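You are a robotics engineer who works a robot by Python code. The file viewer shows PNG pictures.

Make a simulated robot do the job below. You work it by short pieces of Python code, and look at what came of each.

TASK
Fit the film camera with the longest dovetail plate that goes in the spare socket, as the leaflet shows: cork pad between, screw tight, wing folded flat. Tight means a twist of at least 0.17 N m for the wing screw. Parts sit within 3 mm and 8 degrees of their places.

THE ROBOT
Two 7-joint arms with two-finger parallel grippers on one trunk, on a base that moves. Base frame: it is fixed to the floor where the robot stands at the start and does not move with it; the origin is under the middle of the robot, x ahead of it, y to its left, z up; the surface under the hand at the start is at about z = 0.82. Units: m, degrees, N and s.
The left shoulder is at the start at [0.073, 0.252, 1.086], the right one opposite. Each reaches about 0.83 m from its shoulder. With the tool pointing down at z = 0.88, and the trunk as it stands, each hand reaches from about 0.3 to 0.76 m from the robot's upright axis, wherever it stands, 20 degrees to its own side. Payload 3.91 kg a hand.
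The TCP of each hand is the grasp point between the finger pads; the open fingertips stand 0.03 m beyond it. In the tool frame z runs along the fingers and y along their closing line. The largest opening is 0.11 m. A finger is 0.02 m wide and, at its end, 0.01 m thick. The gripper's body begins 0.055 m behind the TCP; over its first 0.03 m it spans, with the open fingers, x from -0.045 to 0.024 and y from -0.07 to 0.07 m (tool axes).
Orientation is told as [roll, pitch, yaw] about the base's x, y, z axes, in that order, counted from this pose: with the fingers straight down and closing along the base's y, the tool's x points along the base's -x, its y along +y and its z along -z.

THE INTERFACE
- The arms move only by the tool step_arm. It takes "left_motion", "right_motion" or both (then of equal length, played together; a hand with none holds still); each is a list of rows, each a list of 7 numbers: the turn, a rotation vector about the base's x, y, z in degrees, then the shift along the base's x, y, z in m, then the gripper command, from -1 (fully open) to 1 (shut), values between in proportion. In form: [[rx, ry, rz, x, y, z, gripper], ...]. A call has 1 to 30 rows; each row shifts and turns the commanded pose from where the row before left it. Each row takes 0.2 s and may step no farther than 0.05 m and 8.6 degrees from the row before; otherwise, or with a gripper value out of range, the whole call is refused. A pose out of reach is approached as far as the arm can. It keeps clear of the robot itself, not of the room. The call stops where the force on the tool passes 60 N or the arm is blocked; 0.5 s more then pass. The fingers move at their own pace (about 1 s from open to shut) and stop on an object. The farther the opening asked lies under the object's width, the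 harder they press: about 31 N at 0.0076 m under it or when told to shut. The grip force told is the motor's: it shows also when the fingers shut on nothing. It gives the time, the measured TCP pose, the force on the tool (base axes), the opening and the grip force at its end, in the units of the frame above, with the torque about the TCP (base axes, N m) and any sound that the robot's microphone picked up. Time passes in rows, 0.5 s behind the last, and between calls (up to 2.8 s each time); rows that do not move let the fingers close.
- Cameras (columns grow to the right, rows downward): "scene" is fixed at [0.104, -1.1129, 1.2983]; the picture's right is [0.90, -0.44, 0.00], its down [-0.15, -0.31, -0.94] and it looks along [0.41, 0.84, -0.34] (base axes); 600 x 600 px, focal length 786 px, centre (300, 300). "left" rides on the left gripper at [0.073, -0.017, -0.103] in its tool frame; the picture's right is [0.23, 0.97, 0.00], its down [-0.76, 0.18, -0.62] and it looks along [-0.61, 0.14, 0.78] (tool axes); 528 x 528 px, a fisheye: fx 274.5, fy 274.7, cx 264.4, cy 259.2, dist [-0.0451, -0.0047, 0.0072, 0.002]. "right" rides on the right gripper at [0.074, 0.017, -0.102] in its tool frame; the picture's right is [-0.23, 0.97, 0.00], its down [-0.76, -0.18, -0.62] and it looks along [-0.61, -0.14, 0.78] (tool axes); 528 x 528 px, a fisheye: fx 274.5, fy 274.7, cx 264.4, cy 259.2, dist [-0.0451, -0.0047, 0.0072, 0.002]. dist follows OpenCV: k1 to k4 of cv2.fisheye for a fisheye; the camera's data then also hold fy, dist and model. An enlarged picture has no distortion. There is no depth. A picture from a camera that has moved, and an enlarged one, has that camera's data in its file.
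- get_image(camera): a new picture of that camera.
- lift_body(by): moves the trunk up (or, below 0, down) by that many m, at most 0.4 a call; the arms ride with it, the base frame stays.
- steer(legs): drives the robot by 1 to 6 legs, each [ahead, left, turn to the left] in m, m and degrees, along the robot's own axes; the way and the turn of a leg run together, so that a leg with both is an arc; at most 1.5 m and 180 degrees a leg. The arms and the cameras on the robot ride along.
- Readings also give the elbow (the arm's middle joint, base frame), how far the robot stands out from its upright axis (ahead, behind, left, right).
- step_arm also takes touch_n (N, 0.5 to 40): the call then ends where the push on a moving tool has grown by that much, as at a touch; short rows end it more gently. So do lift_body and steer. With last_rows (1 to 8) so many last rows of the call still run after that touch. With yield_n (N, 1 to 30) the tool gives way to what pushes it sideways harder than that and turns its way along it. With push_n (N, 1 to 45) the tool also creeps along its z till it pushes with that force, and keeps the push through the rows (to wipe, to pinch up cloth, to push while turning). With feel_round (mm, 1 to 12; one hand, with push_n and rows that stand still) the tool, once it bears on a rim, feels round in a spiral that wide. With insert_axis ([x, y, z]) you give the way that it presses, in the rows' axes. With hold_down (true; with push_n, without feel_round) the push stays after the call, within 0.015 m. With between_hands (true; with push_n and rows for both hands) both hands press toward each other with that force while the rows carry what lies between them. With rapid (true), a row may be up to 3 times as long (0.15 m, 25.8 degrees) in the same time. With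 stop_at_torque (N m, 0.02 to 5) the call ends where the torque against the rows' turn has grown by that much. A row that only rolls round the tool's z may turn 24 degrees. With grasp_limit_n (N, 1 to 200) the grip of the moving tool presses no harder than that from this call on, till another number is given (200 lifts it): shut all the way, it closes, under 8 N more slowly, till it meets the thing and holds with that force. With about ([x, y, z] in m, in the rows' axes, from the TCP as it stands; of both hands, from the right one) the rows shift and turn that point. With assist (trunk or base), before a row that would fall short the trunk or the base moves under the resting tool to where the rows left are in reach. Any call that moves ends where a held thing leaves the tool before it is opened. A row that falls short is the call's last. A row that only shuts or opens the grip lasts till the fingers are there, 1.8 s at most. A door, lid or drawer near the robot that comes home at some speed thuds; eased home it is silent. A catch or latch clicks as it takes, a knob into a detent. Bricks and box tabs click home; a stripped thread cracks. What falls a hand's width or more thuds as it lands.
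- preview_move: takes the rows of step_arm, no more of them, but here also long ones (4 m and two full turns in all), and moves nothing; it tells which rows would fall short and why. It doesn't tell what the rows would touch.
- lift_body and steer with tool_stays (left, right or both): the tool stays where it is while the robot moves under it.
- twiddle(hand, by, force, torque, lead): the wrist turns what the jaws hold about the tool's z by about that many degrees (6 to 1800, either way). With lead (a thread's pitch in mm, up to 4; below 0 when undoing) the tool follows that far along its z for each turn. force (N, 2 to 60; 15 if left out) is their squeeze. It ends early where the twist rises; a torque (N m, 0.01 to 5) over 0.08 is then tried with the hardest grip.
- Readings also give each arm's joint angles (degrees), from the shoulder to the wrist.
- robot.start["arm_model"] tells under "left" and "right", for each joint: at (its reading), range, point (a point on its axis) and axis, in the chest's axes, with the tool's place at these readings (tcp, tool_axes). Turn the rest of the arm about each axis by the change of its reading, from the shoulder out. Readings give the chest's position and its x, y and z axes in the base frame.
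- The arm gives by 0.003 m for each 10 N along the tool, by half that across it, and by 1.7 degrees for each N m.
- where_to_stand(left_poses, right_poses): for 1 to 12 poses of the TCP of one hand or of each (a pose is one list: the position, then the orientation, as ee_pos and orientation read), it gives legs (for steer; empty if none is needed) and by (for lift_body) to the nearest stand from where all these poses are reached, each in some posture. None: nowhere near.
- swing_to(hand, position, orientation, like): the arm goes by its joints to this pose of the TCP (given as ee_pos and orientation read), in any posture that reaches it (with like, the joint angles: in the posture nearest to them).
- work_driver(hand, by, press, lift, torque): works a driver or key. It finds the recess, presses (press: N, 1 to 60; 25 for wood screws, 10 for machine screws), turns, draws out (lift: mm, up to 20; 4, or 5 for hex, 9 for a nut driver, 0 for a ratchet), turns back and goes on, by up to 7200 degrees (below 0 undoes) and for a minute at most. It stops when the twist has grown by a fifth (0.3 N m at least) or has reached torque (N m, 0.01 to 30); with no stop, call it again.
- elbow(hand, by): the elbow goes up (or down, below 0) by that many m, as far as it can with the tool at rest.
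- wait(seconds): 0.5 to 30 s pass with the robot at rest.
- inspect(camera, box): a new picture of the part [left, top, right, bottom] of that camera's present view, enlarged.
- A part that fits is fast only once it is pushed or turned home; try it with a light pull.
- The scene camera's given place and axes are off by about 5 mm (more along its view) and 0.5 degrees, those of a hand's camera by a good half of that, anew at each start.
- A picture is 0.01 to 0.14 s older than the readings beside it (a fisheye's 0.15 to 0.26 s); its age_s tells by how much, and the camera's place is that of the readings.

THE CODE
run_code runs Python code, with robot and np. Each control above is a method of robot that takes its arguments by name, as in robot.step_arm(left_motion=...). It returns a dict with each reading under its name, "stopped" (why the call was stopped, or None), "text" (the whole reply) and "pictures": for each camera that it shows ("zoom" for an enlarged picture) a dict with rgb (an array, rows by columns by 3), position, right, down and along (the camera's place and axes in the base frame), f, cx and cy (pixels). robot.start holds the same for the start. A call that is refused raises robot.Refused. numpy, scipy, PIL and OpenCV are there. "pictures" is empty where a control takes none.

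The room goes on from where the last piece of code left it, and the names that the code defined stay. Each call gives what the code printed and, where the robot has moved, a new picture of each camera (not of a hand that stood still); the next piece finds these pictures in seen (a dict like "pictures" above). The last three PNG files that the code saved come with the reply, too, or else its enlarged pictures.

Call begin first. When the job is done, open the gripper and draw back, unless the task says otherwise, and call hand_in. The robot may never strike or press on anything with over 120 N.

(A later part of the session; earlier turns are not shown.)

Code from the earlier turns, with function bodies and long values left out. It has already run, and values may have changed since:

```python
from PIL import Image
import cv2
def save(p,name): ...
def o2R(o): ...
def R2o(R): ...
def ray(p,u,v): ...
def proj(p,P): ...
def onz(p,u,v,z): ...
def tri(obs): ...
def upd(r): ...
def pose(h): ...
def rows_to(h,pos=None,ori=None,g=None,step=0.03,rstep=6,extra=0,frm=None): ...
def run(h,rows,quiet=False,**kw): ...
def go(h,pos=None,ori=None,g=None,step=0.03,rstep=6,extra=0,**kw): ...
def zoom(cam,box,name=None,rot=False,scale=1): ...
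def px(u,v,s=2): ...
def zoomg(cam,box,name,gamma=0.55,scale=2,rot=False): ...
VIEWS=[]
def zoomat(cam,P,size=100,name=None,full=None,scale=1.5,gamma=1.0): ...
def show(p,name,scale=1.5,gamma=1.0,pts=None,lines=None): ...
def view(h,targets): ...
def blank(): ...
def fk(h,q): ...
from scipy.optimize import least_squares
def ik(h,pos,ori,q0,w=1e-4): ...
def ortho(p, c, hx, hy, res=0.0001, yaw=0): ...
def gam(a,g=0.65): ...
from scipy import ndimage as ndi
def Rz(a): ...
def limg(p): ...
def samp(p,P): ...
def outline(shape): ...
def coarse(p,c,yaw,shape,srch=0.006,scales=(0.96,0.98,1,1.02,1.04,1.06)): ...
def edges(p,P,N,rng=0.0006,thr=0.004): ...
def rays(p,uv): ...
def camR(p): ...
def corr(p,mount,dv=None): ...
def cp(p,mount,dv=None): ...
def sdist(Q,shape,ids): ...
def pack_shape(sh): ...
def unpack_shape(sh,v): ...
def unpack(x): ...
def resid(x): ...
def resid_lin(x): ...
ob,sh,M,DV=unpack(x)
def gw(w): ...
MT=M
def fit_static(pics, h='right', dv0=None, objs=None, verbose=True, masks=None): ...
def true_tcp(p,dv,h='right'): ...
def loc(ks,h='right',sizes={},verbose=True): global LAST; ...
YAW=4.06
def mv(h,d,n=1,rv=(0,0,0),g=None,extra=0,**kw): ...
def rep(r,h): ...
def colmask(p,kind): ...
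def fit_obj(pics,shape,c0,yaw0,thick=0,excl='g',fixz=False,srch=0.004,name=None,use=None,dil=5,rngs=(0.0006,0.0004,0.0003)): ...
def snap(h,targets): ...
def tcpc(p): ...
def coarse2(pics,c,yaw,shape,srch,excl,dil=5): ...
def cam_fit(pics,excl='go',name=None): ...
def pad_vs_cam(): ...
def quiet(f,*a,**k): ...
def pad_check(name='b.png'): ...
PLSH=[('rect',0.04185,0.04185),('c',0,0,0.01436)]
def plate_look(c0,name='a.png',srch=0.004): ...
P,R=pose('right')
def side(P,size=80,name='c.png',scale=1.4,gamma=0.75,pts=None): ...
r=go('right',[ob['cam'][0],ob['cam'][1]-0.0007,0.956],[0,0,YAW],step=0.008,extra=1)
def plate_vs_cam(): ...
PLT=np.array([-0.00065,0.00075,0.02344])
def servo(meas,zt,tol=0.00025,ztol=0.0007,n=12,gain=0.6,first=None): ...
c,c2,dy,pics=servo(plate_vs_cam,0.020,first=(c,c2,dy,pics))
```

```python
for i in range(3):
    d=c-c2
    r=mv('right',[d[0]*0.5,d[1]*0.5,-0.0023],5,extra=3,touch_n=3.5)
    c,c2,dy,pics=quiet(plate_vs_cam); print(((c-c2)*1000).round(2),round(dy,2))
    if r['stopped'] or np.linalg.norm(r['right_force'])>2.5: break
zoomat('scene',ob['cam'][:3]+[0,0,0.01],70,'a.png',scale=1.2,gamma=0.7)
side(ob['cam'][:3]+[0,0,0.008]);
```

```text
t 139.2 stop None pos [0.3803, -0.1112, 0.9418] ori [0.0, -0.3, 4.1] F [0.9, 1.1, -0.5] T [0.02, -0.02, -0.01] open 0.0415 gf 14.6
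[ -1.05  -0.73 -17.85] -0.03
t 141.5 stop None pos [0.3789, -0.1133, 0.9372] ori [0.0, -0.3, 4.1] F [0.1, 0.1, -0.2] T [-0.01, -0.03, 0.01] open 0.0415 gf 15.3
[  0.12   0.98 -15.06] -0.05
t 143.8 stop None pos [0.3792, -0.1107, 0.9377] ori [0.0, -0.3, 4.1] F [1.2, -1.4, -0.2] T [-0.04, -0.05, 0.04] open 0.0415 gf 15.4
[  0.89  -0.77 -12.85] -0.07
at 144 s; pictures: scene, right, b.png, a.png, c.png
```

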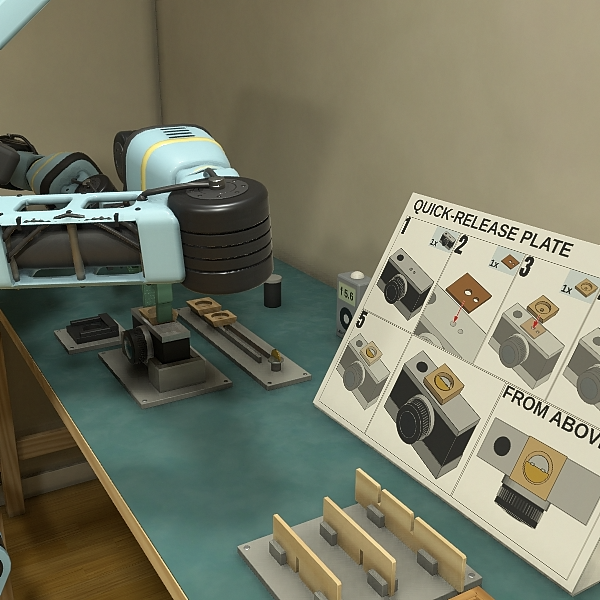

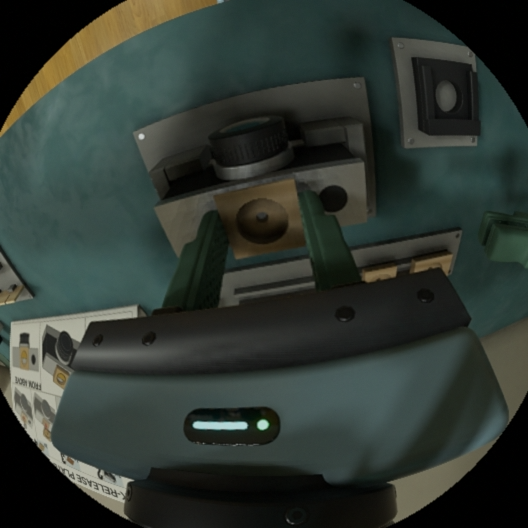

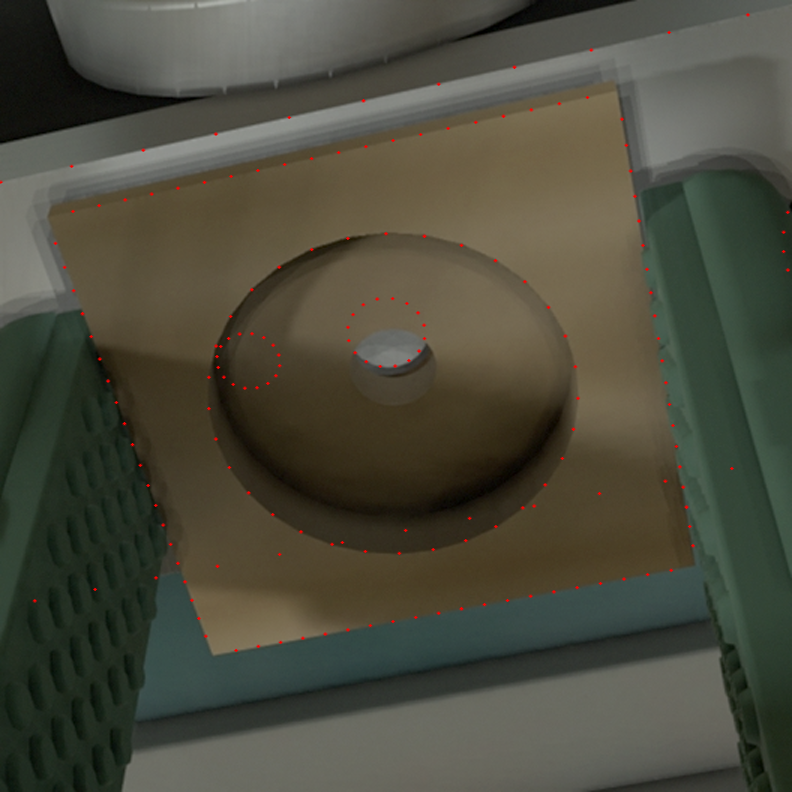

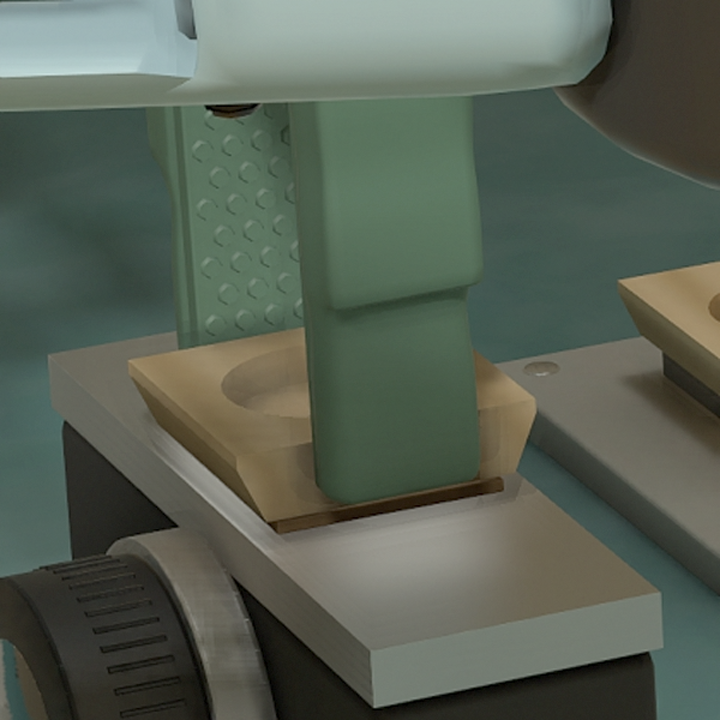

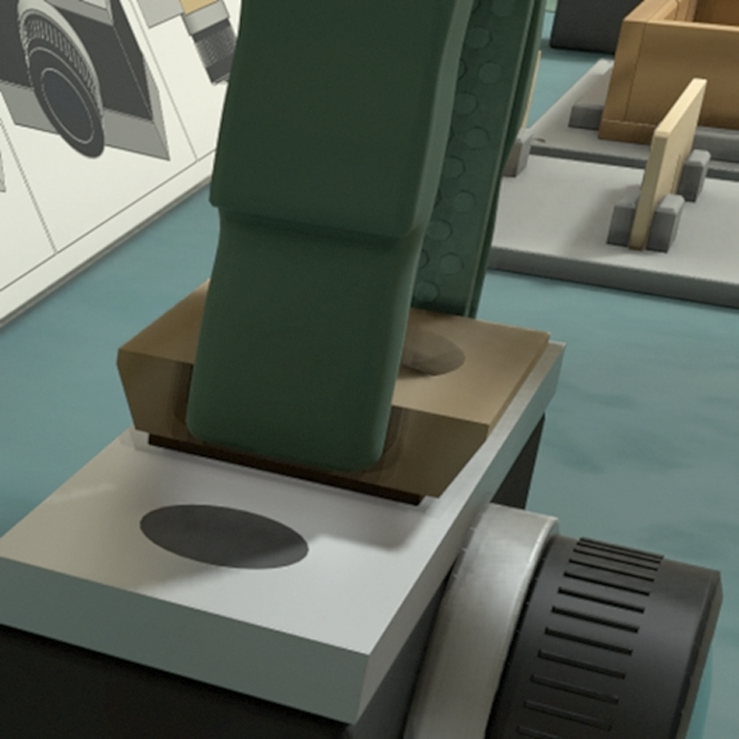

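```python
c,c2,dy,pics=servo(plate_vs_cam,0.0125,tol=0.00025,ztol=0.0005,gain=0.5,first=(c,c2,dy,pics))
side(ob['cam'][:3]+[0,0,0.008]);
```

```text
[  0.78  -0.75 -12.71] -0.04 [0.5, -0.5, 0.2]
[ -0.63  -0.11 -11.92] -0.03 [-0.2, -0.3, -0.4]
[ -0.58  -0.08 -12.01] -0.02 [-0.6, -0.6, -0.4]
[ -0.54  -0.1  -13.08] -0.04 [-1.0, -0.9, 0.1]
[ -0.15   0.47 -12.1 ] 0.0 [0.0, 0.8, 0.1]
[ -0.1   0.5 -12.1] 0.0 [0.0, 1.0, 0.2]
[ -0.1    0.42 -13.06] 0.01 [0.4, 0.8, 0.3]
[  0.34   0.21 -12.68] -0.05 [0.4, 0.9, -0.1]
[  0.06  -0.14 -12.58] 0.04 [0.0, 0.6, -0.1]
at 159 s; pictures: scene, a.png, b.png, c.png
```

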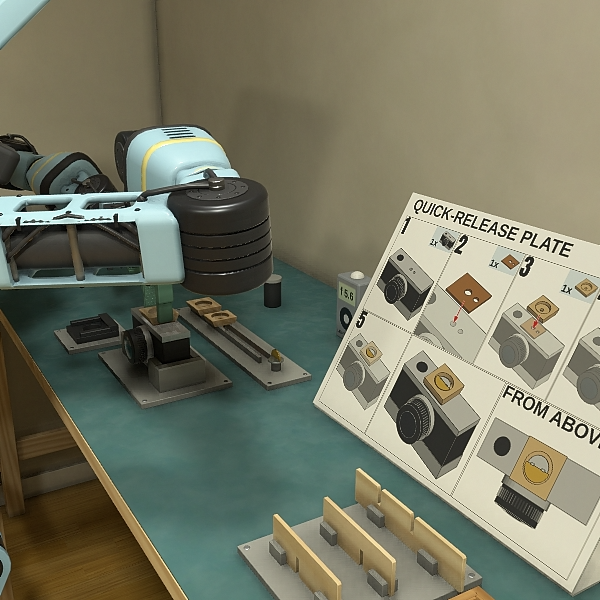

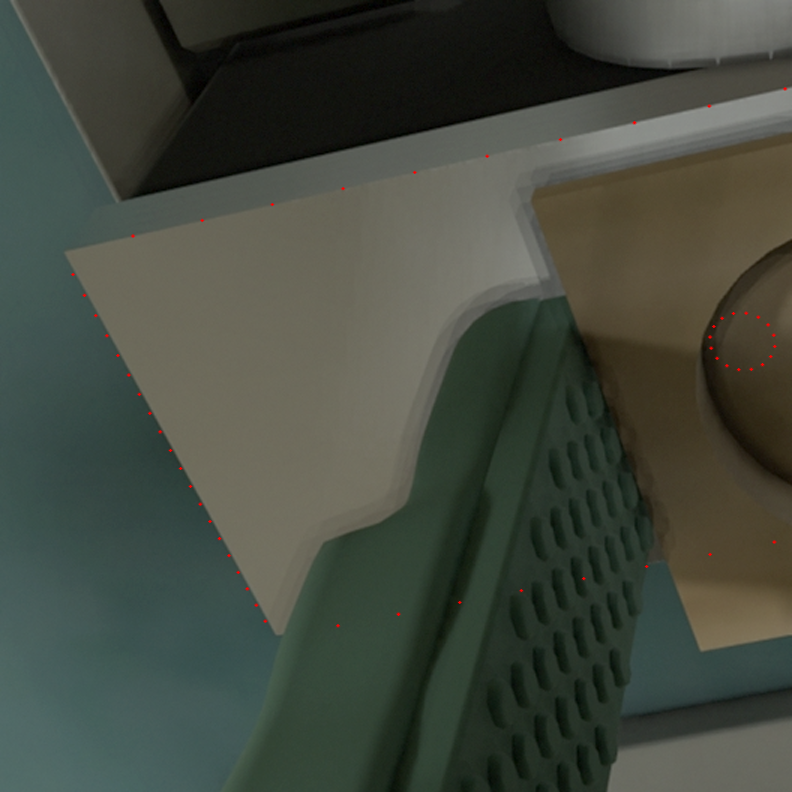

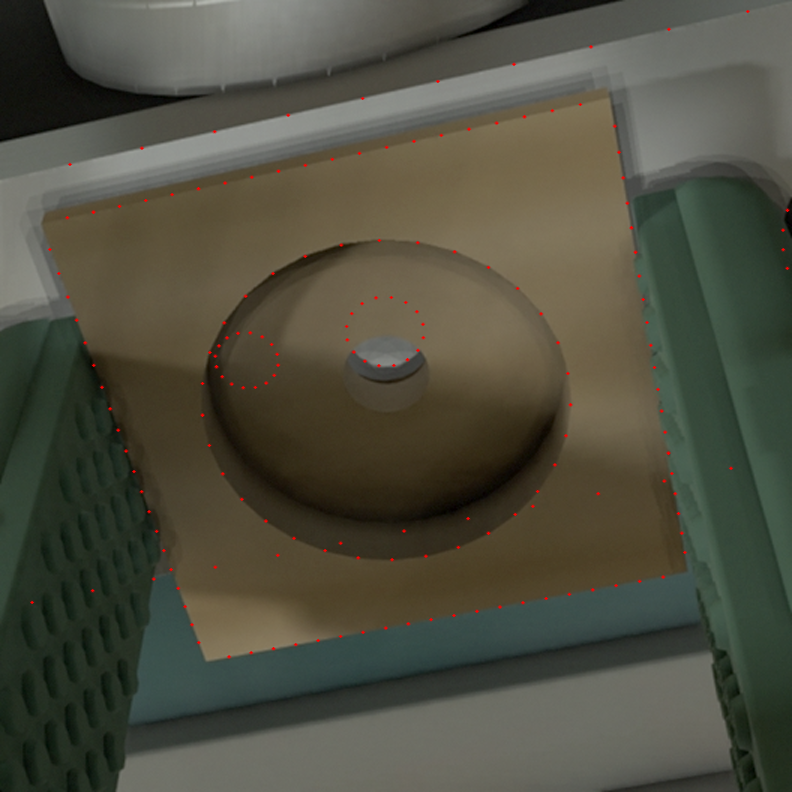

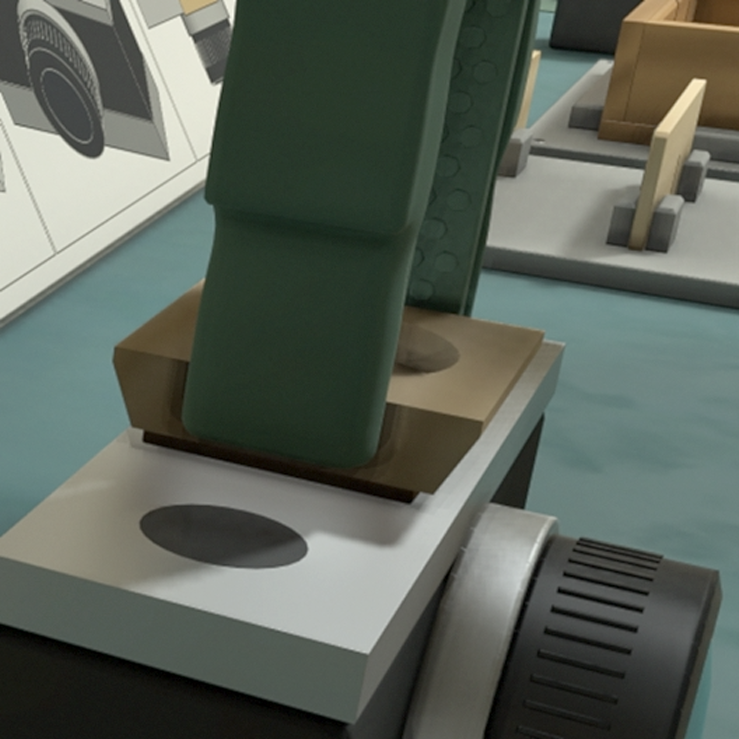

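```python
r=mv('right',[0,0,-0.0009],2,extra=4)
c,c2,dy,pics=quiet(plate_vs_cam); print(((c-c2)*1000).round(2),round(dy,2))
if np.hypot(*(c-c2)[:2])>0.0004:
    c,c2,dy,pics=servo(plate_vs_cam,0.012,tol=0.0003,ztol=0.0008,gain=0.5,first=(c,c2,dy,pics))
r=run('right',[[0]*6+[gw(0.050)]]*5)
r=mv('right',[0,0,0.035],7,extra=1)
def plate_check(name='b.png',excl='g'):
    upd(robot.wait(seconds=0.5)); cc=ob['cam'][:3]
    pics=snap('right',[(cc+[0,0,0.0117],90),(cc+Rz(YAW)@[0,-0.042,0],110),(cc+Rz(YAW)@[0,0.045,0],100)])
    c,y=cam_fit(pics[1:]+pics[:1])
    c2=coarse2(pics[:1],c+[0,0,0.0117],YAW,PLSH,0.002,excl)
    c2,y2=fit_obj(pics[:1],PLSH,c2,YAW,dil=2,srch=0,excl=excl)
    show(pics[0],name,1.5,0.7,pts=np.r_[outline(sh['cam'])[0]@Rz(y).T+c,outline(PLSH)[0]@Rz(y2).T+c2])
    print('cam-plate',((c-c2)*1000).round(2),'dyaw',round(y-y2,2))
    return c,y,c2,y2,pics
plate_check(); side(ob['cam'][:3]+[0,0,0.008]);
zoomat('scene',ob['cam'][:3]+[0,0,0.01],70,'a.png',scale=1.2,gamma=0.7);
```

```text
t 160.0 stop None pos [0.3797, -0.1118, 0.9357] ori [0.1, -0.3, 4.0] F [0.1, -0.4, 2.8] T [-0.03, 0.02, -0.01] open 0.0415 gf 15.3
[  0.05  -0.17 -11.61] 0.01
t 161.9 stop None pos [0.3793, -0.1117, 0.9348] ori [0.1, -0.3, 4.0] F [-0.1, 0.4, -0.2] T [0.0, 0.0, -0.01] open 0.0504 gf 0.0
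t 163.8 stop None pos [0.3794, -0.1103, 0.9693] ori [0.1, -0.3, 4.0] F [-0.2, -0.3, -0.2] T [0.02, -0.01, 0.02] open 0.0504 gf 0.0
  fit [0.38165, -0.11127, 0.8997] 4.15 n 108 inl 104 med 0.037
  fit [0.38167, -0.11115, 0.91172] 4.2 n 89 inl 89 med 0.018
cam-plate [ -0.02  -0.11 -12.02] dyaw -0.05
at 164 s; pictures: scene, right, b.png, c.png, a.png
```

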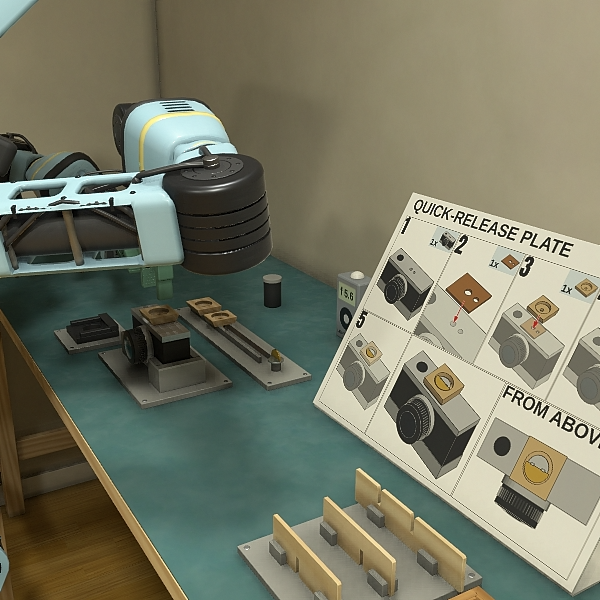

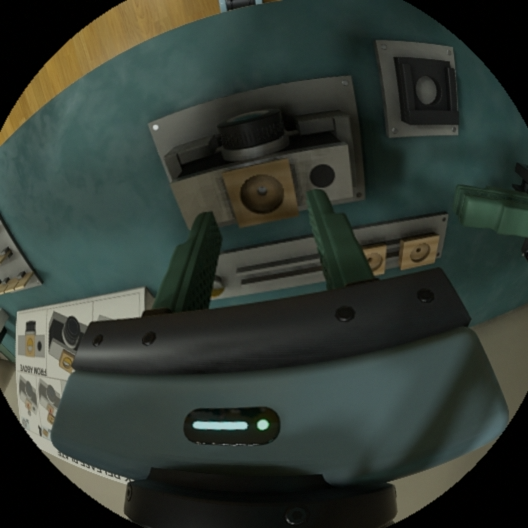

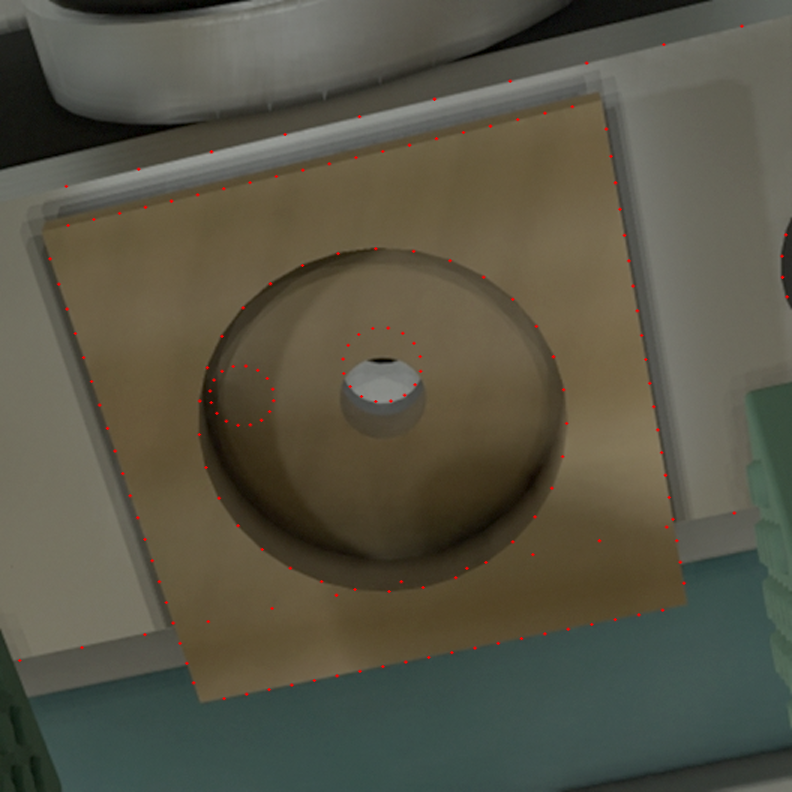

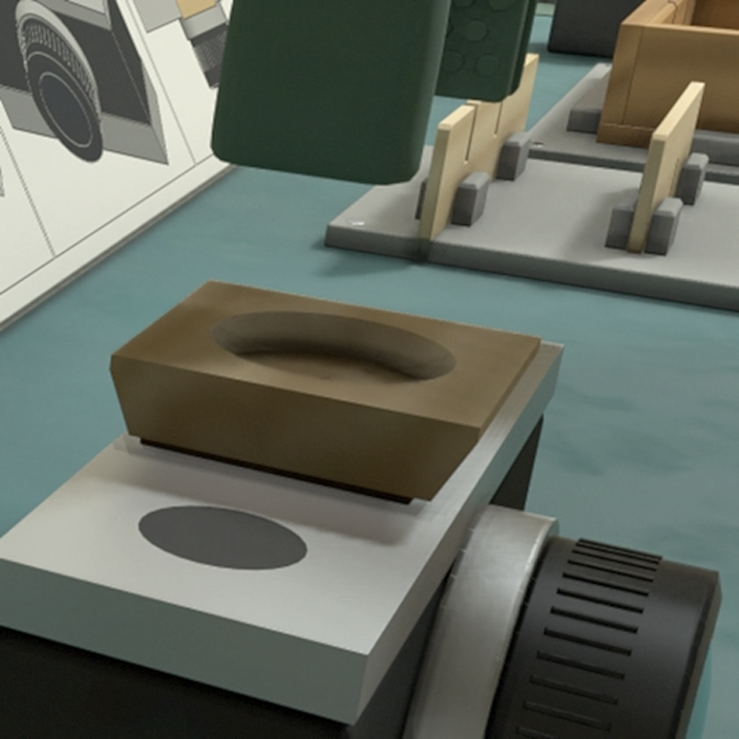

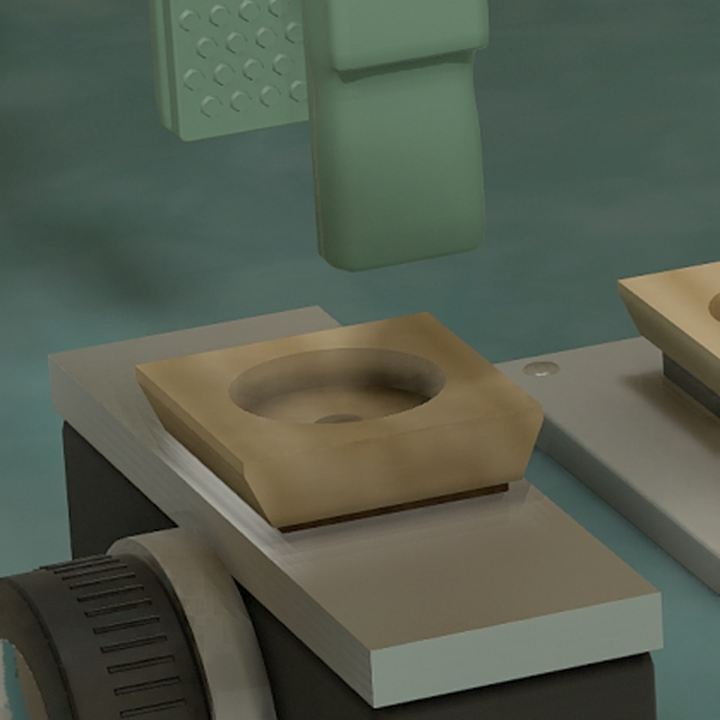

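```python
r=go('right',[0.50,-0.17,0.98],[0,0,90+YAW],g=gw(0.024))
r=go('right',[0.521,-0.190,0.91],[0,0,90+YAW],step=0.015,extra=1)
upd(robot.wait(seconds=0.5))
ps=snap('right',[([0.521,-0.19,0.843],88)])[0]; show(ps,'a.png',1.8,0.7)
psc=zoomat('scene',[0.521,-0.19,0.84],40,'b.png',scale=1.4,gamma=0.7)
HS=[('c',0,0,0.0108)]
for vi in (3,5,7,8,9,10,11):
    V=VIEWS[vi]; q=cp(V['z']['screw'],MT['right'],DV[vi])
    cc=coarse2([q],np.array([0.521,-0.191,0.843]),YAW,HS,0.003,'')
    print(vi,cc,q['position'])
ims=[gam(ortho(cp(VIEWS[vi]['z']['screw'],MT['right'],DV[vi]),[0.521,-0.191,0.843],0.018,0.018,1e-4,YAW)) for vi in (7,8,9,10,11)]+[gam(ortho(ps,[0.521,-0.191,0.843],0.018,0.018,1e-4,YAW))]
Image.fromarray(np.vstack([np.hstack(ims[:3]),np.hstack(ims[3:])])).save('c.png')
```

```text
t 168.0 stop None pos [0.4996, -0.1689, 0.982] ori [-0.1, 0.0, 94.4] F [-0.7, -0.2, 0.2] T [0.01, -0.02, 0.0] open 0.024 gf 0.0
t 169.5 stop None pos [0.5205, -0.19, 0.9094] ori [0.0, -0.1, 93.9] F [0.7, -0.1, 0.7] T [-0.01, -0.02, 0.02] open 0.024 gf 0.0
3 [ 0.5224 -0.1915  0.843 ] [ 0.3761 -0.1027  1.1229]
5 [ 0.5216 -0.1904  0.843 ] [ 0.4009 -0.159   1.1025]
7 [ 0.5224 -0.1911  0.843 ] [ 0.3744 -0.1641  1.0781]
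8 [ 0.5214 -0.1904  0.843 ] [ 0.5013 -0.183   1.0537]
9 [ 0.5218 -0.1915  0.843 ] [ 0.4577 -0.0997  1.0516]
10 [ 0.5208 -0.1906  0.843 ] [ 0.3555 -0.0932  1.0766]
11 [ 0.5219 -0.1917  0.843 ] [ 0.4299 -0.0683  1.1035]
at 170 s; pictures: scene, right, a.png, b.png, c.png
```

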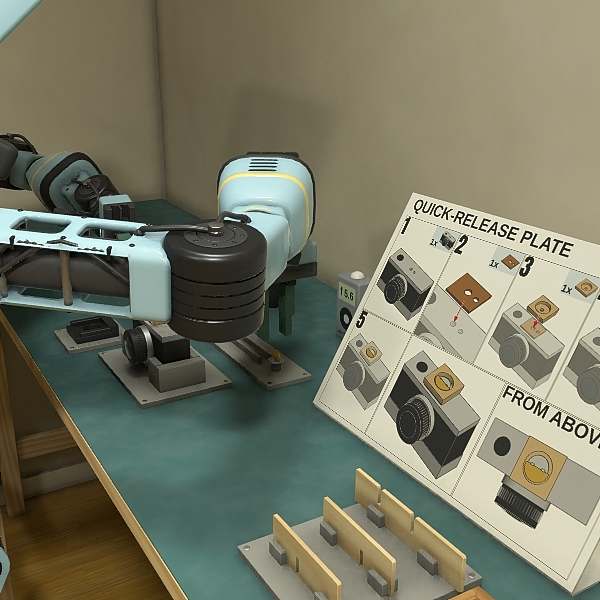

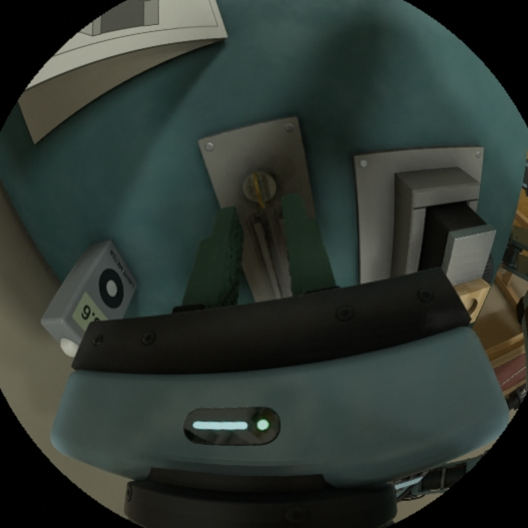

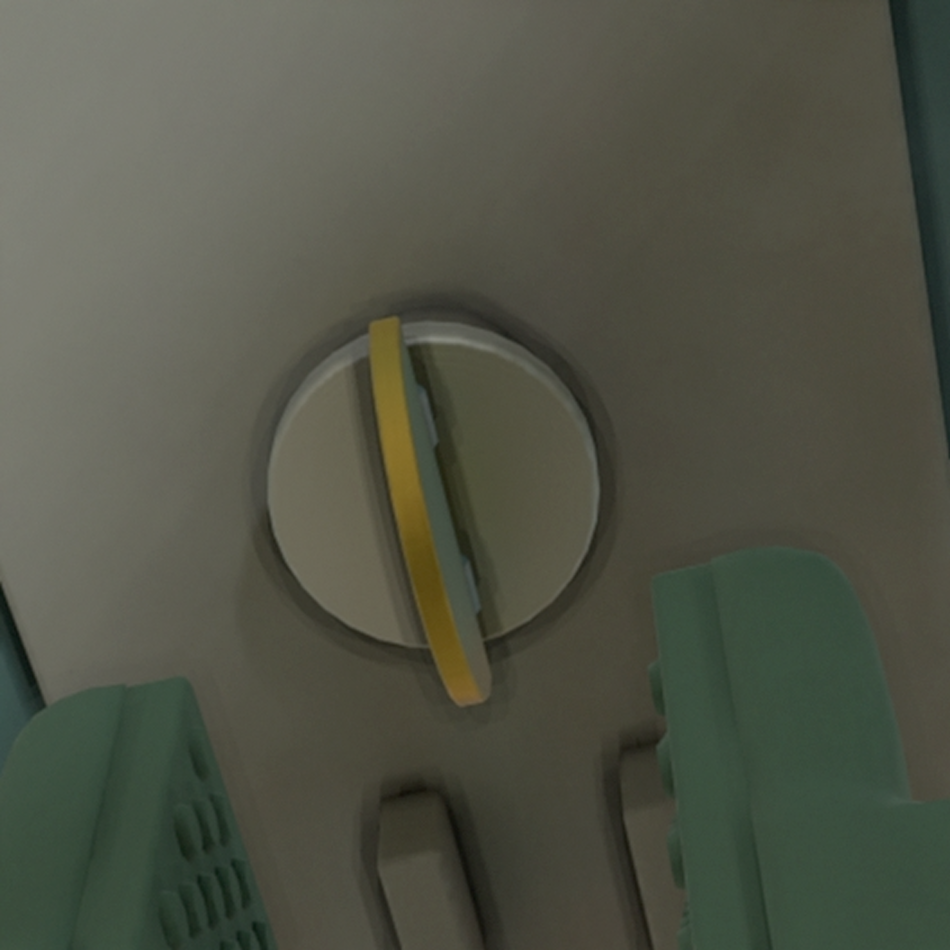

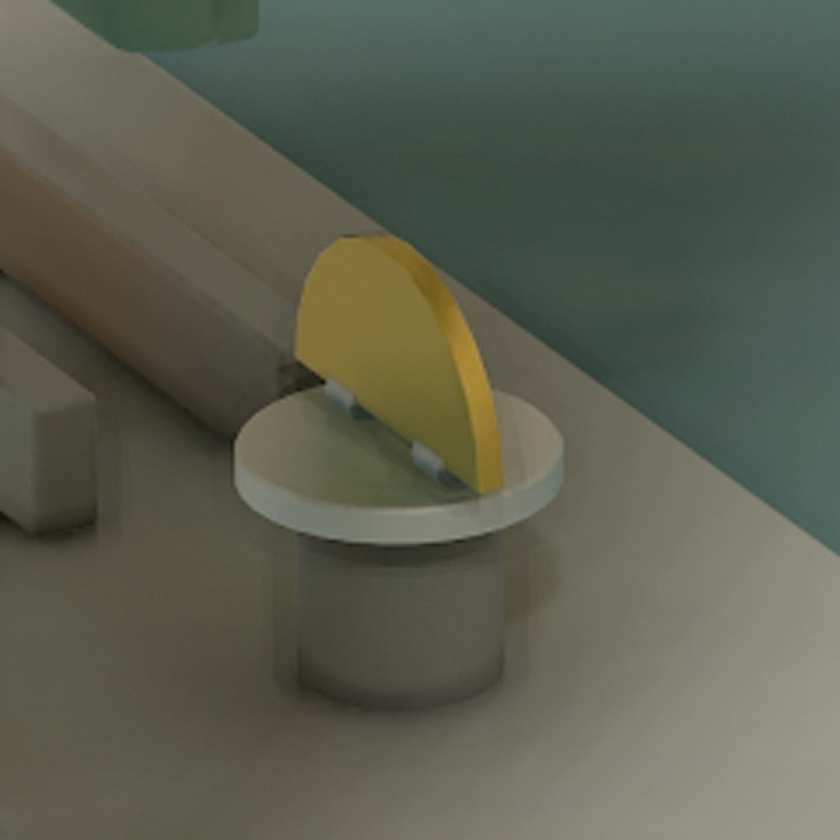

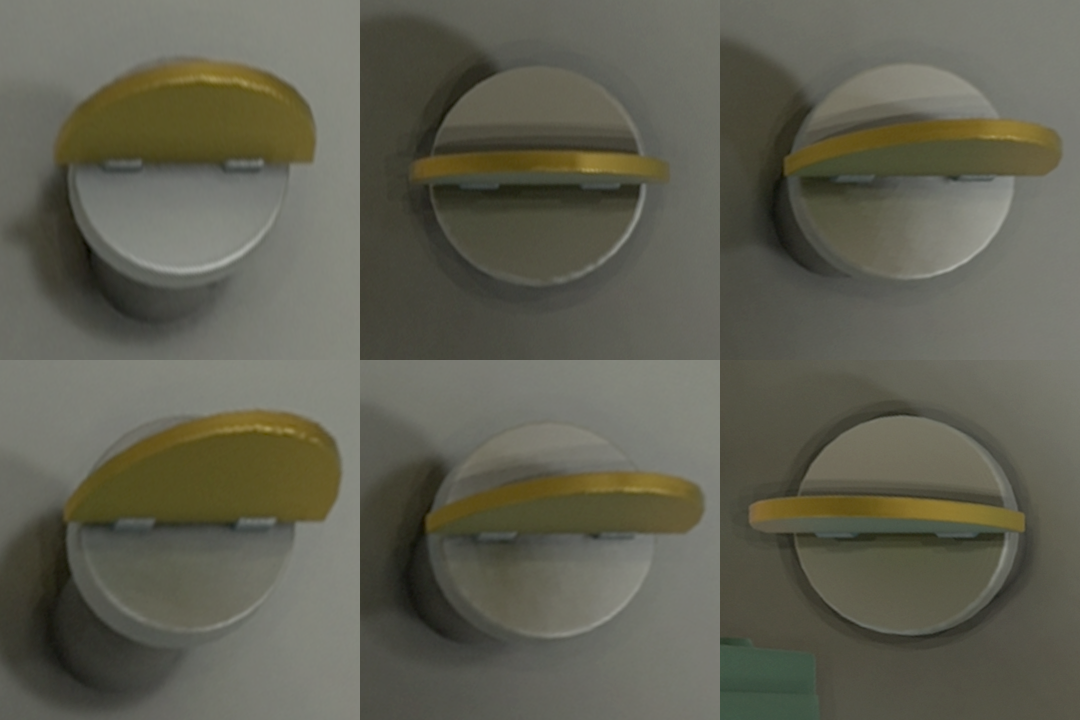

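```python
def circ_shape(r): return [('c',0,0,r)]
def head_edges(p,c,r,thick,rng,N=72,maskf=None):
    a=np.linspace(0,2*np.pi,N,endpoint=False); n=np.c_[np.cos(a),np.sin(a),0*a]; Pw=c+r*n
    f=((np.array(p['position'])-Pw)*n).sum(1)/ (p['position'][2]-c[2])
    sel=(f<-0.03)|(f>0.22)   # far rim, or near rim with a wide enough side face
    uv,good,off=edges(p,Pw,n,rng)
    im=cv2.GaussianBlur(p['rgb'].astype(np.float32),(0,0),1.)+2
    m=ndi.binary_dilation(((im[...,0]>1.9*im[...,2]))|colmask(p,'g'),iterations=6) if maskf is None else maskf(p)
    q=np.clip(uv.round().astype(int),0,m.shape[0]-1); good&=~m[q[:,1],q[:,0]]&sel
    return rays(p,uv[good])@camR(p).T,uv[good]
QS=[cp(VIEWS[vi]['z']['screw'],MT['right'],DV[vi]) for vi in (3,5,7,8,9,10,11)]
v=np.array([521.3,-191.0,844.5,10.9])
for rng in (0.0005,0.0003,0.0002):
    O=[(q,head_edges(q,v[:3]/1e3,v[3]/1e3,0.0025,rng)[0]) for q in QS]
    def f(v):
        out=[]
        for q,D in O:
            o=q['position']; Q=o+D*((v[2]/1e3-o[2])/D[:,2])[:,None]; out.append((np.hypot(Q[:,0]-v[0]/1e3,Q[:,1]-v[1]/1e3)-v[3]/1e3)/1e-4)
        return np.concatenate(out)
    s=least_squares(f,v,loss='cauchy'); v=s.x; print(v,len(s.fun),np.median(abs(s.fun))/10)
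SC=v[:3]/1e3; RH=v[3]/1e3
def screw_pts(c,yaw,rw=0.0125,h0=0.001):
    a=np.linspace(0,2*np.pi,36,endpoint=False); P1=np.c_[RH*np.cos(a),RH*np.sin(a),0*a]
    b=np.linspace(0,np.pi,15); W=np.r_[np.c_[0*b-0.001,rw*np.cos(b),h0+rw*np.sin(b)],np.c_[0*b+0.001,rw*np.cos(b),h0+rw*np.sin(b)]]
    return np.r_[P1,W]@Rz(yaw).T+c
show(QS[2],'a.png',1.8,0.7,pts=screw_pts(SC,YAW)); show(QS[5],'b.png',1.8,0.7,pts=screw_pts(SC,YAW))
for n in 'ab':
    im=Image.open(n+'.png'); q=QS[2] if n=='a' else QS[5]; u,w=proj(q,SC)[0]*1.8; im.crop((u-180,w-180,u+180,w+180)).resize((720,720),Image.LANCZOS).save(n+'.png')
```

```text
[ 521.3217 -190.7925  844.9101   10.7841] 245 0.09360733271027502
[ 521.3244 -190.7823  844.9549   10.7731] 246 0.10277939886600436
[ 521.3221 -190.783   844.9337   10.7812] 252 0.1014163885837919
at 170 s; pictures: a.png, b.png
```

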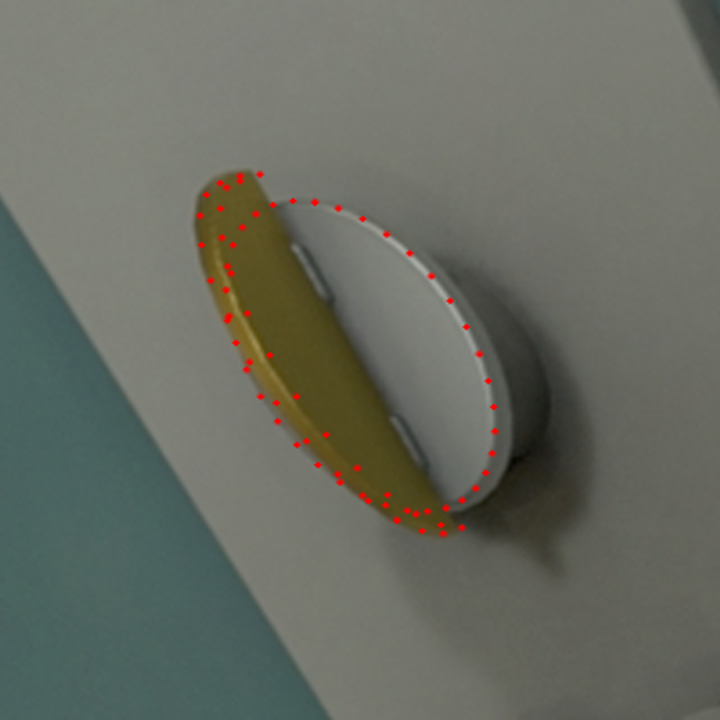

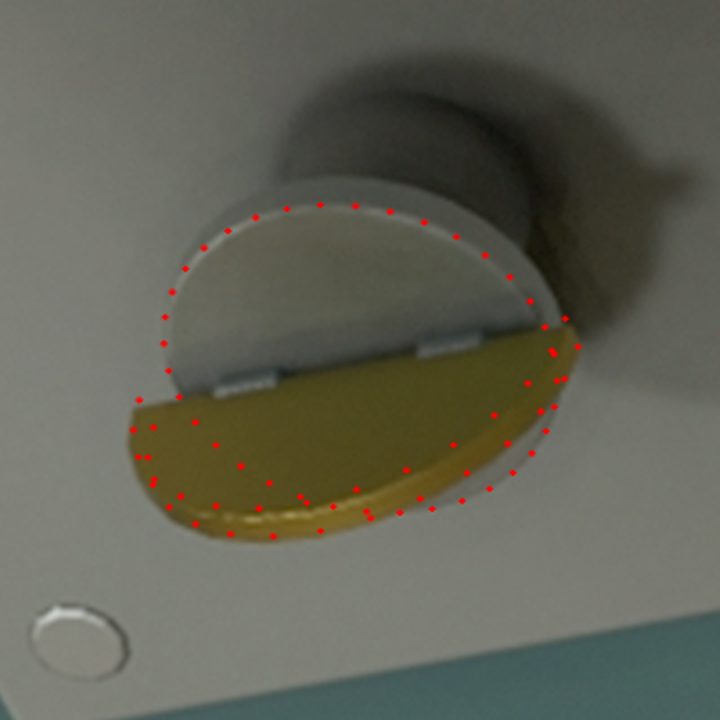

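```python
def on_tool(p,u,v,zt):
    P,R=tcpc(p); o,d=ray(p,u,v); o=R.T@(o-P); d=R.T@d; return o+d*(zt-o[2])/d[2]
for zt in (0.030,0.0305,0.031):
    print(zt,on_tool(ps,*px(188,679,1.8),zt)*1000,on_tool(ps,*px(653,577,1.8),zt)*1000)
def screw_fit(p,c0,fixz=False,name=None,yaw=YAW,maskf=None,srch=0.003):
    c=coarse2([p],np.array(c0),YAW,circ_shape(RH),srch,'g') if srch else np.array(c0)
    for rng in (0.0005,0.0003,0.0002):
        D,uv=head_edges(p,c,RH,0.0025,rng,maskf=maskf); o=p['position']
        def f(v):
            z=c0[2] if fixz else v[2]/1e3
            Q=o+D*((z-o[2])/D[:,2])[:,None]; return np.r_[(np.hypot(Q[:,0]-v[0]/1e3,Q[:,1]-v[1]/1e3)-RH)/1e-4,(v[2]-c0[2]*1e3)/0.7]
        s=least_squares(f,c*1e3,loss='cauchy'); c=s.x/1e3
    print('  screw',c.round(5).tolist(),len(D),round(np.median(abs(s.fun))/10,3))
    if name: show(p,name,1.5,0.7,pts=screw_pts(c,yaw,h0=0.0013))
    return c
c=screw_fit(ps,SC,name='a.png'); P,R=tcpc(ps); print('screw in tool',R.T@(c-P)*1000,R2o(R))
P,R=tcpc(ps)
pf=snap('right',[(P+R@[0,-0.008,0.02],88)])[0]
tp=np.array([[x,y,0.0305] for x in(-0.01,-0.005,0,0.005,0.01) for y in (0.00074-0.012,0.00074+0.012)])
P,R=tcpc(pf); show(pf,'b.png',1.8,0.55,pts=tp@R.T+P)
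```

```text
0.03 [  9.2241 -12.2173  30.    ] [ 9.4314 13.631  30.    ]
0.0305 [  8.9865 -12.3337  30.5   ] [ 9.1946 13.6121 30.5   ]
0.031 [  8.7489 -12.45    31.    ] [ 8.9578 13.5933 31.    ]
  screw [0.52235, -0.19197, 0.84506] 41 0.023
screw in tool [ 2.3743 -0.5948 63.3213] [-0.1552  0.1185 93.741 ]
at 170 s; pictures: a.png, b.png
```

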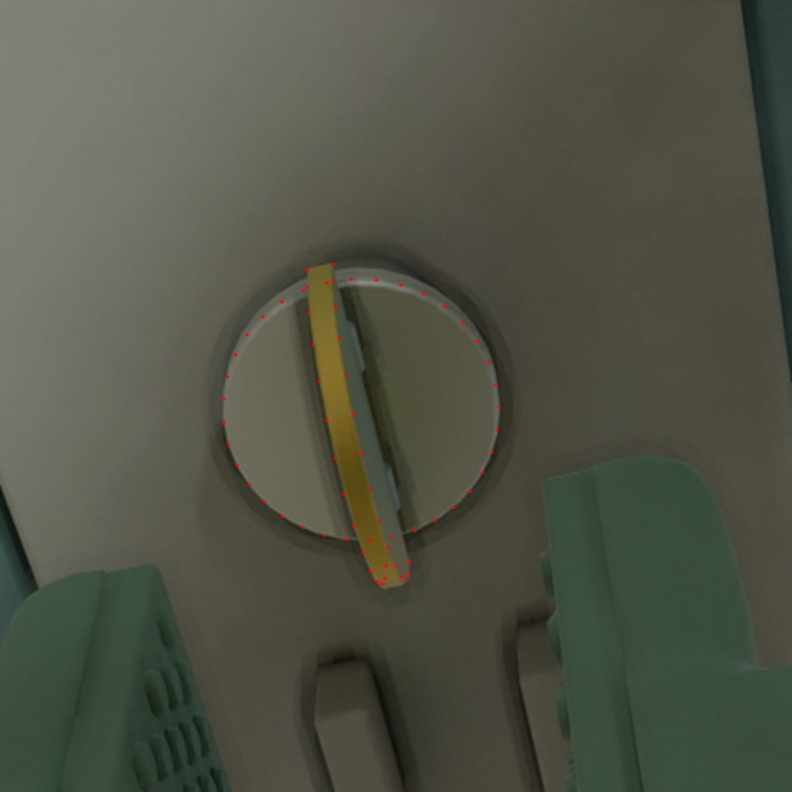

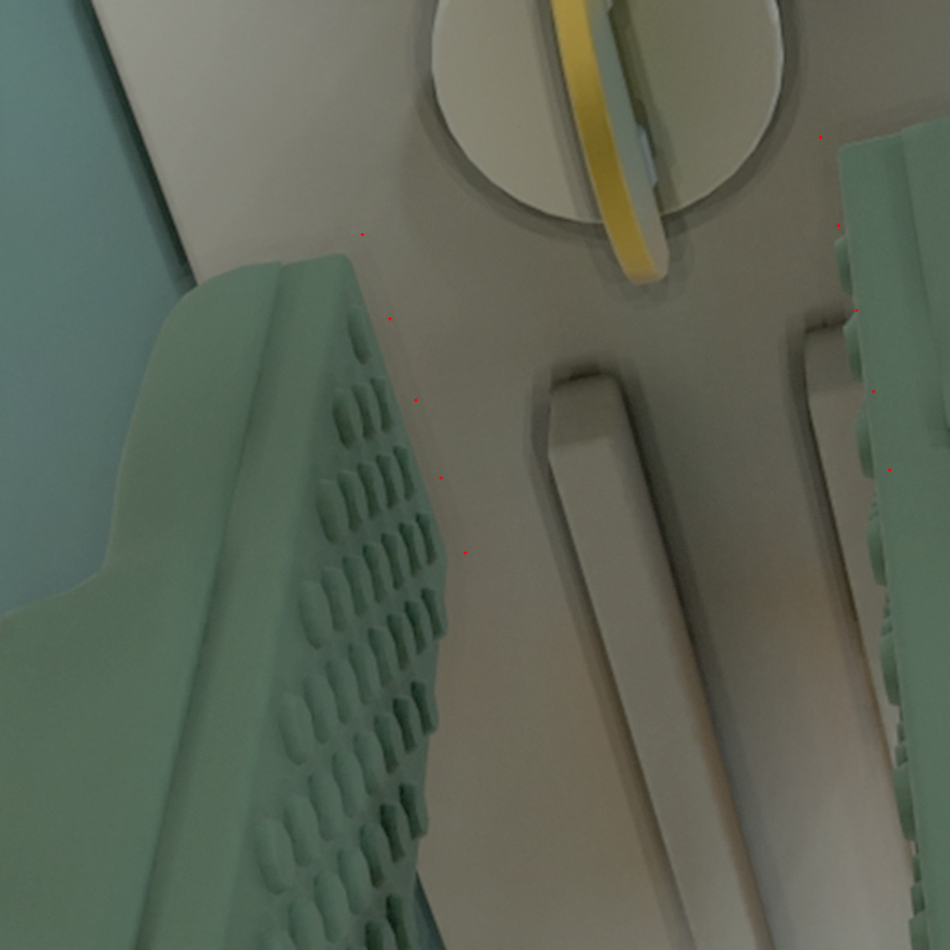

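```python
SCT=np.array([-0.00035,0.0007,0.0358])
def screw_vs_tool():
    upd(robot.wait(seconds=0.5))
    p=snap('right',[(SC,88)])[0]
    c=screw_fit(p,SC,name='a.png'); P,R=tcpc(p)
    return c,P+R@SCT,YAW+90-R2o(R)[2],[p]
r=mv('right',[0.0019,-0.002,-0.012],4,rv=(0,0,0.15),g=gw(0.028),extra=2)
c,c2,dy,pics=servo(screw_vs_tool,0.0,tol=0.00022,ztol=0.0005,n=14)
print(R2o(tcpc(pics[0])[1]))
zoomat('scene',SC+[0,0,0.005],60,'b.png',scale=1.2,gamma=0.7);
```

```text
t 171.3 stop None pos [0.5225, -0.1925, 0.8971] ori [-0.1, 0.0, 94.3] F [-0.3, -0.1, -0.5] T [-0.01, -0.01, 0.01] open 0.0284 gf 0.0
[-0.45  3.21 -4.71] -0.14 [0.1, -0.7, 0.6]
[-0.14 -1.8   2.28] -0.17 [0.3, 0.1, -0.5]
[-0.54 -2.7   1.24] -0.21 [-0.3, 0.3, 0.1]
[-0.08  0.49 -0.05] -0.23 [-0.2, -0.7, 0.3]
[-0.27  1.16 -2.56] -0.07 [0.3, -0.3, 0.4]
[ 0.25  0.89 -0.29] -0.12 [0.7, -0.6, 1.0]
[-0.96 -0.5   2.45] -0.19 [0.3, 0.3, 0.8]
[ 0.83  0.48 -1.57] -0.2 [-0.3, -0.1, -0.2]
[-0.12 -1.27  0.91] -0.15 [-0.6, 0.0, 0.4]
[-0.35  1.68 -1.45] -0.19 [1.0, -0.4, -0.2]
[ 0.5   1.11 -0.62] -0.22 [0.4, -0.1, 0.0]
[-0.25 -0.39 -0.23] -0.14 [-0.4, 0.0, -0.7]
[-0.11 -1.06  3.38] -0.08 [-0.2, 0.1, 0.2]
[ 0.33 -0.09 -0.9 ] -0.08 [0.6, -1.2, 0.0]
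[ 0.0662  0.0262 94.1411]
at 195 s; pictures: scene, right, a.png, b.png
```

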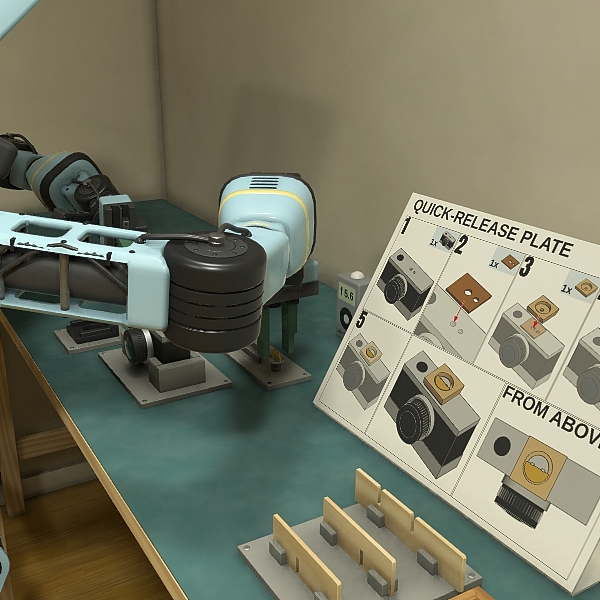

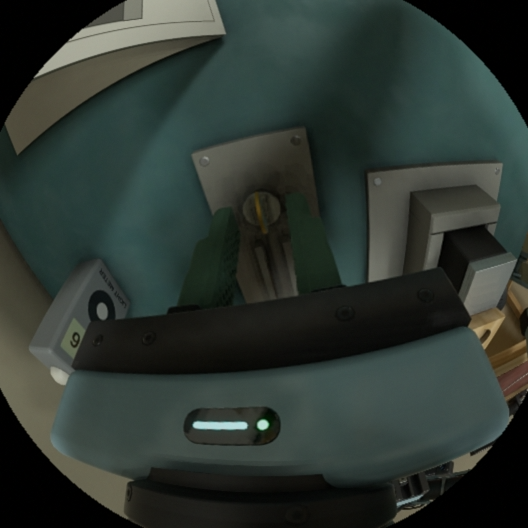

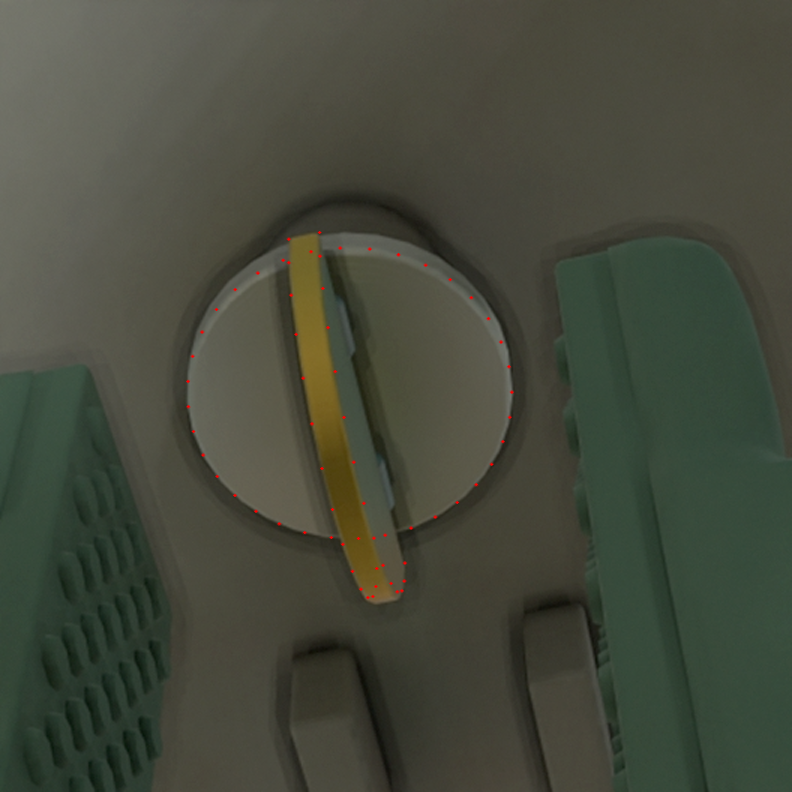

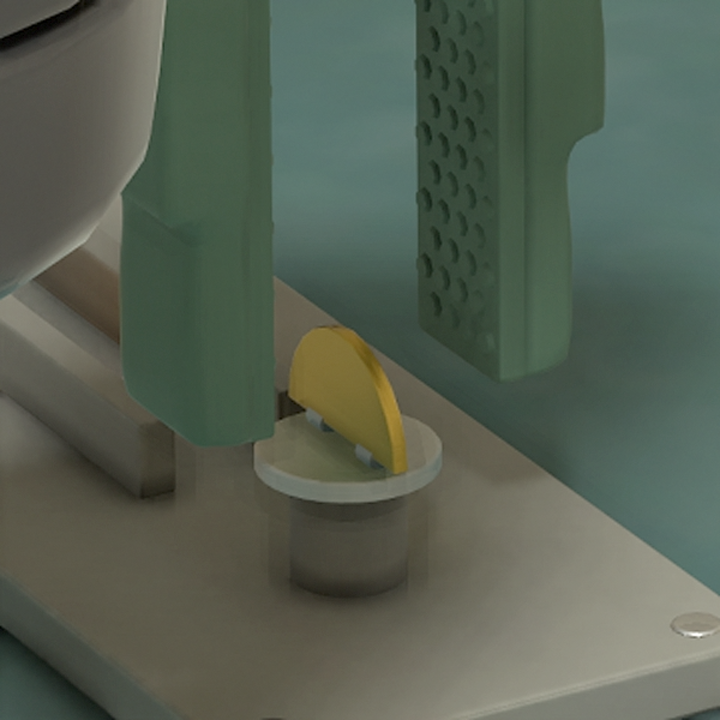

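```python
def circ_center(p,c0,r,srch=0.002,rngs=(0.0005,0.0003)):
    c=coarse2([p],np.array(c0),0,circ_shape(r),srch,'g')
    a=np.linspace(0,2*np.pi,40,endpoint=False); n=np.c_[np.cos(a),np.sin(a),0*a]; rr=r
    for rng in rngs:
        uv,good,off=edges(p,c+rr*n,n,rng)
        if good.sum()<15: return None,None
        D=rays(p,uv[good])@camR(p).T; o=p['position']; Q=o+D*((c0[2]-o[2])/D[:,2])[:,None]
        s=least_squares(lambda v:(np.hypot(Q[:,0]*1e3-v[0],Q[:,1]*1e3-v[1])-v[2])/0.1,np.r_[c[:2],rr]*1e3,loss='cauchy')
        c=np.r_[s.x[:2]/1e3,c0[2]]; rr=s.x[2]/1e3
    return c,rr
B0=[SC+Rz(YAW)@[0.026,-0.0235,0],SC+Rz(YAW)@[-0.026,-0.0235,0]]
BOLT=[]
for b in B0:
    b=np.r_[b[:2],0.8275]; obs=[]
    for q in QS:
        c,rr=circ_center(q,b,0.0027,0.003)
        if c is not None: obs.append((q,*proj(q,c)[0])); print(c,round(rr*1e3,2))
    X,e=tri(obs); print(X,np.round(e,2)); BOLT.append(X)
def screw_vs_tool(name='a.png'):
    upd(robot.wait(seconds=0.5))
    p,pb=snap('right',[(SC,88),((BOLT[0]+BOLT[1])/2,125)])
    cs=screw_fit(p,SC,fixz=True); obs=[(p,cs,SC)]
    for b in BOLT:
        c,rr=circ_center(pb,b+np.r_[(cs-SC)[:2],0],0.0027); obs.append((pb,c,b))
    o=p['position']; A=[];bb=[]
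    for q,c,X in obs:
        d=(c-o)/np.linalg.norm(c-o); Mx=np.eye(3)-np.outer(d,d); A.append(Mx); bb.append(Mx@(o-X))
    t,res,_,_=np.linalg.lstsq(np.vstack(A),np.concatenate(bb),rcond=None)
    c=SC+t; d=(cs-o); c=o+d*(c[2]-o[2])/d[2]
    P,R=tcpc(p); show(p,name,1.5,0.7,pts=screw_pts(c,YAW,h0=0.0013))
    print('t',t*1000,'res',np.sqrt(res)*1000,'in tool',R.T@(c-P)*1000)
    return c,P+R@SCT,YAW+90-R2o(R)[2],[p]
c,c2,dy,pics=screw_vs_tool(); print((c-c2)*1000)
```

```text
Traceback (most recent call last):
  File "code56", line 19, in <module>
    X,e=tri(obs); print(X,np.round(e,2)); BOLT.append(X)
        ~~~^^^^^
  File "code3", line 31, in tri
    X=np.linalg.solve(A,b)
numpy.linalg.LinAlgError: Singular matrix
at 195 s; pictures: none, as the robot has not moved
```

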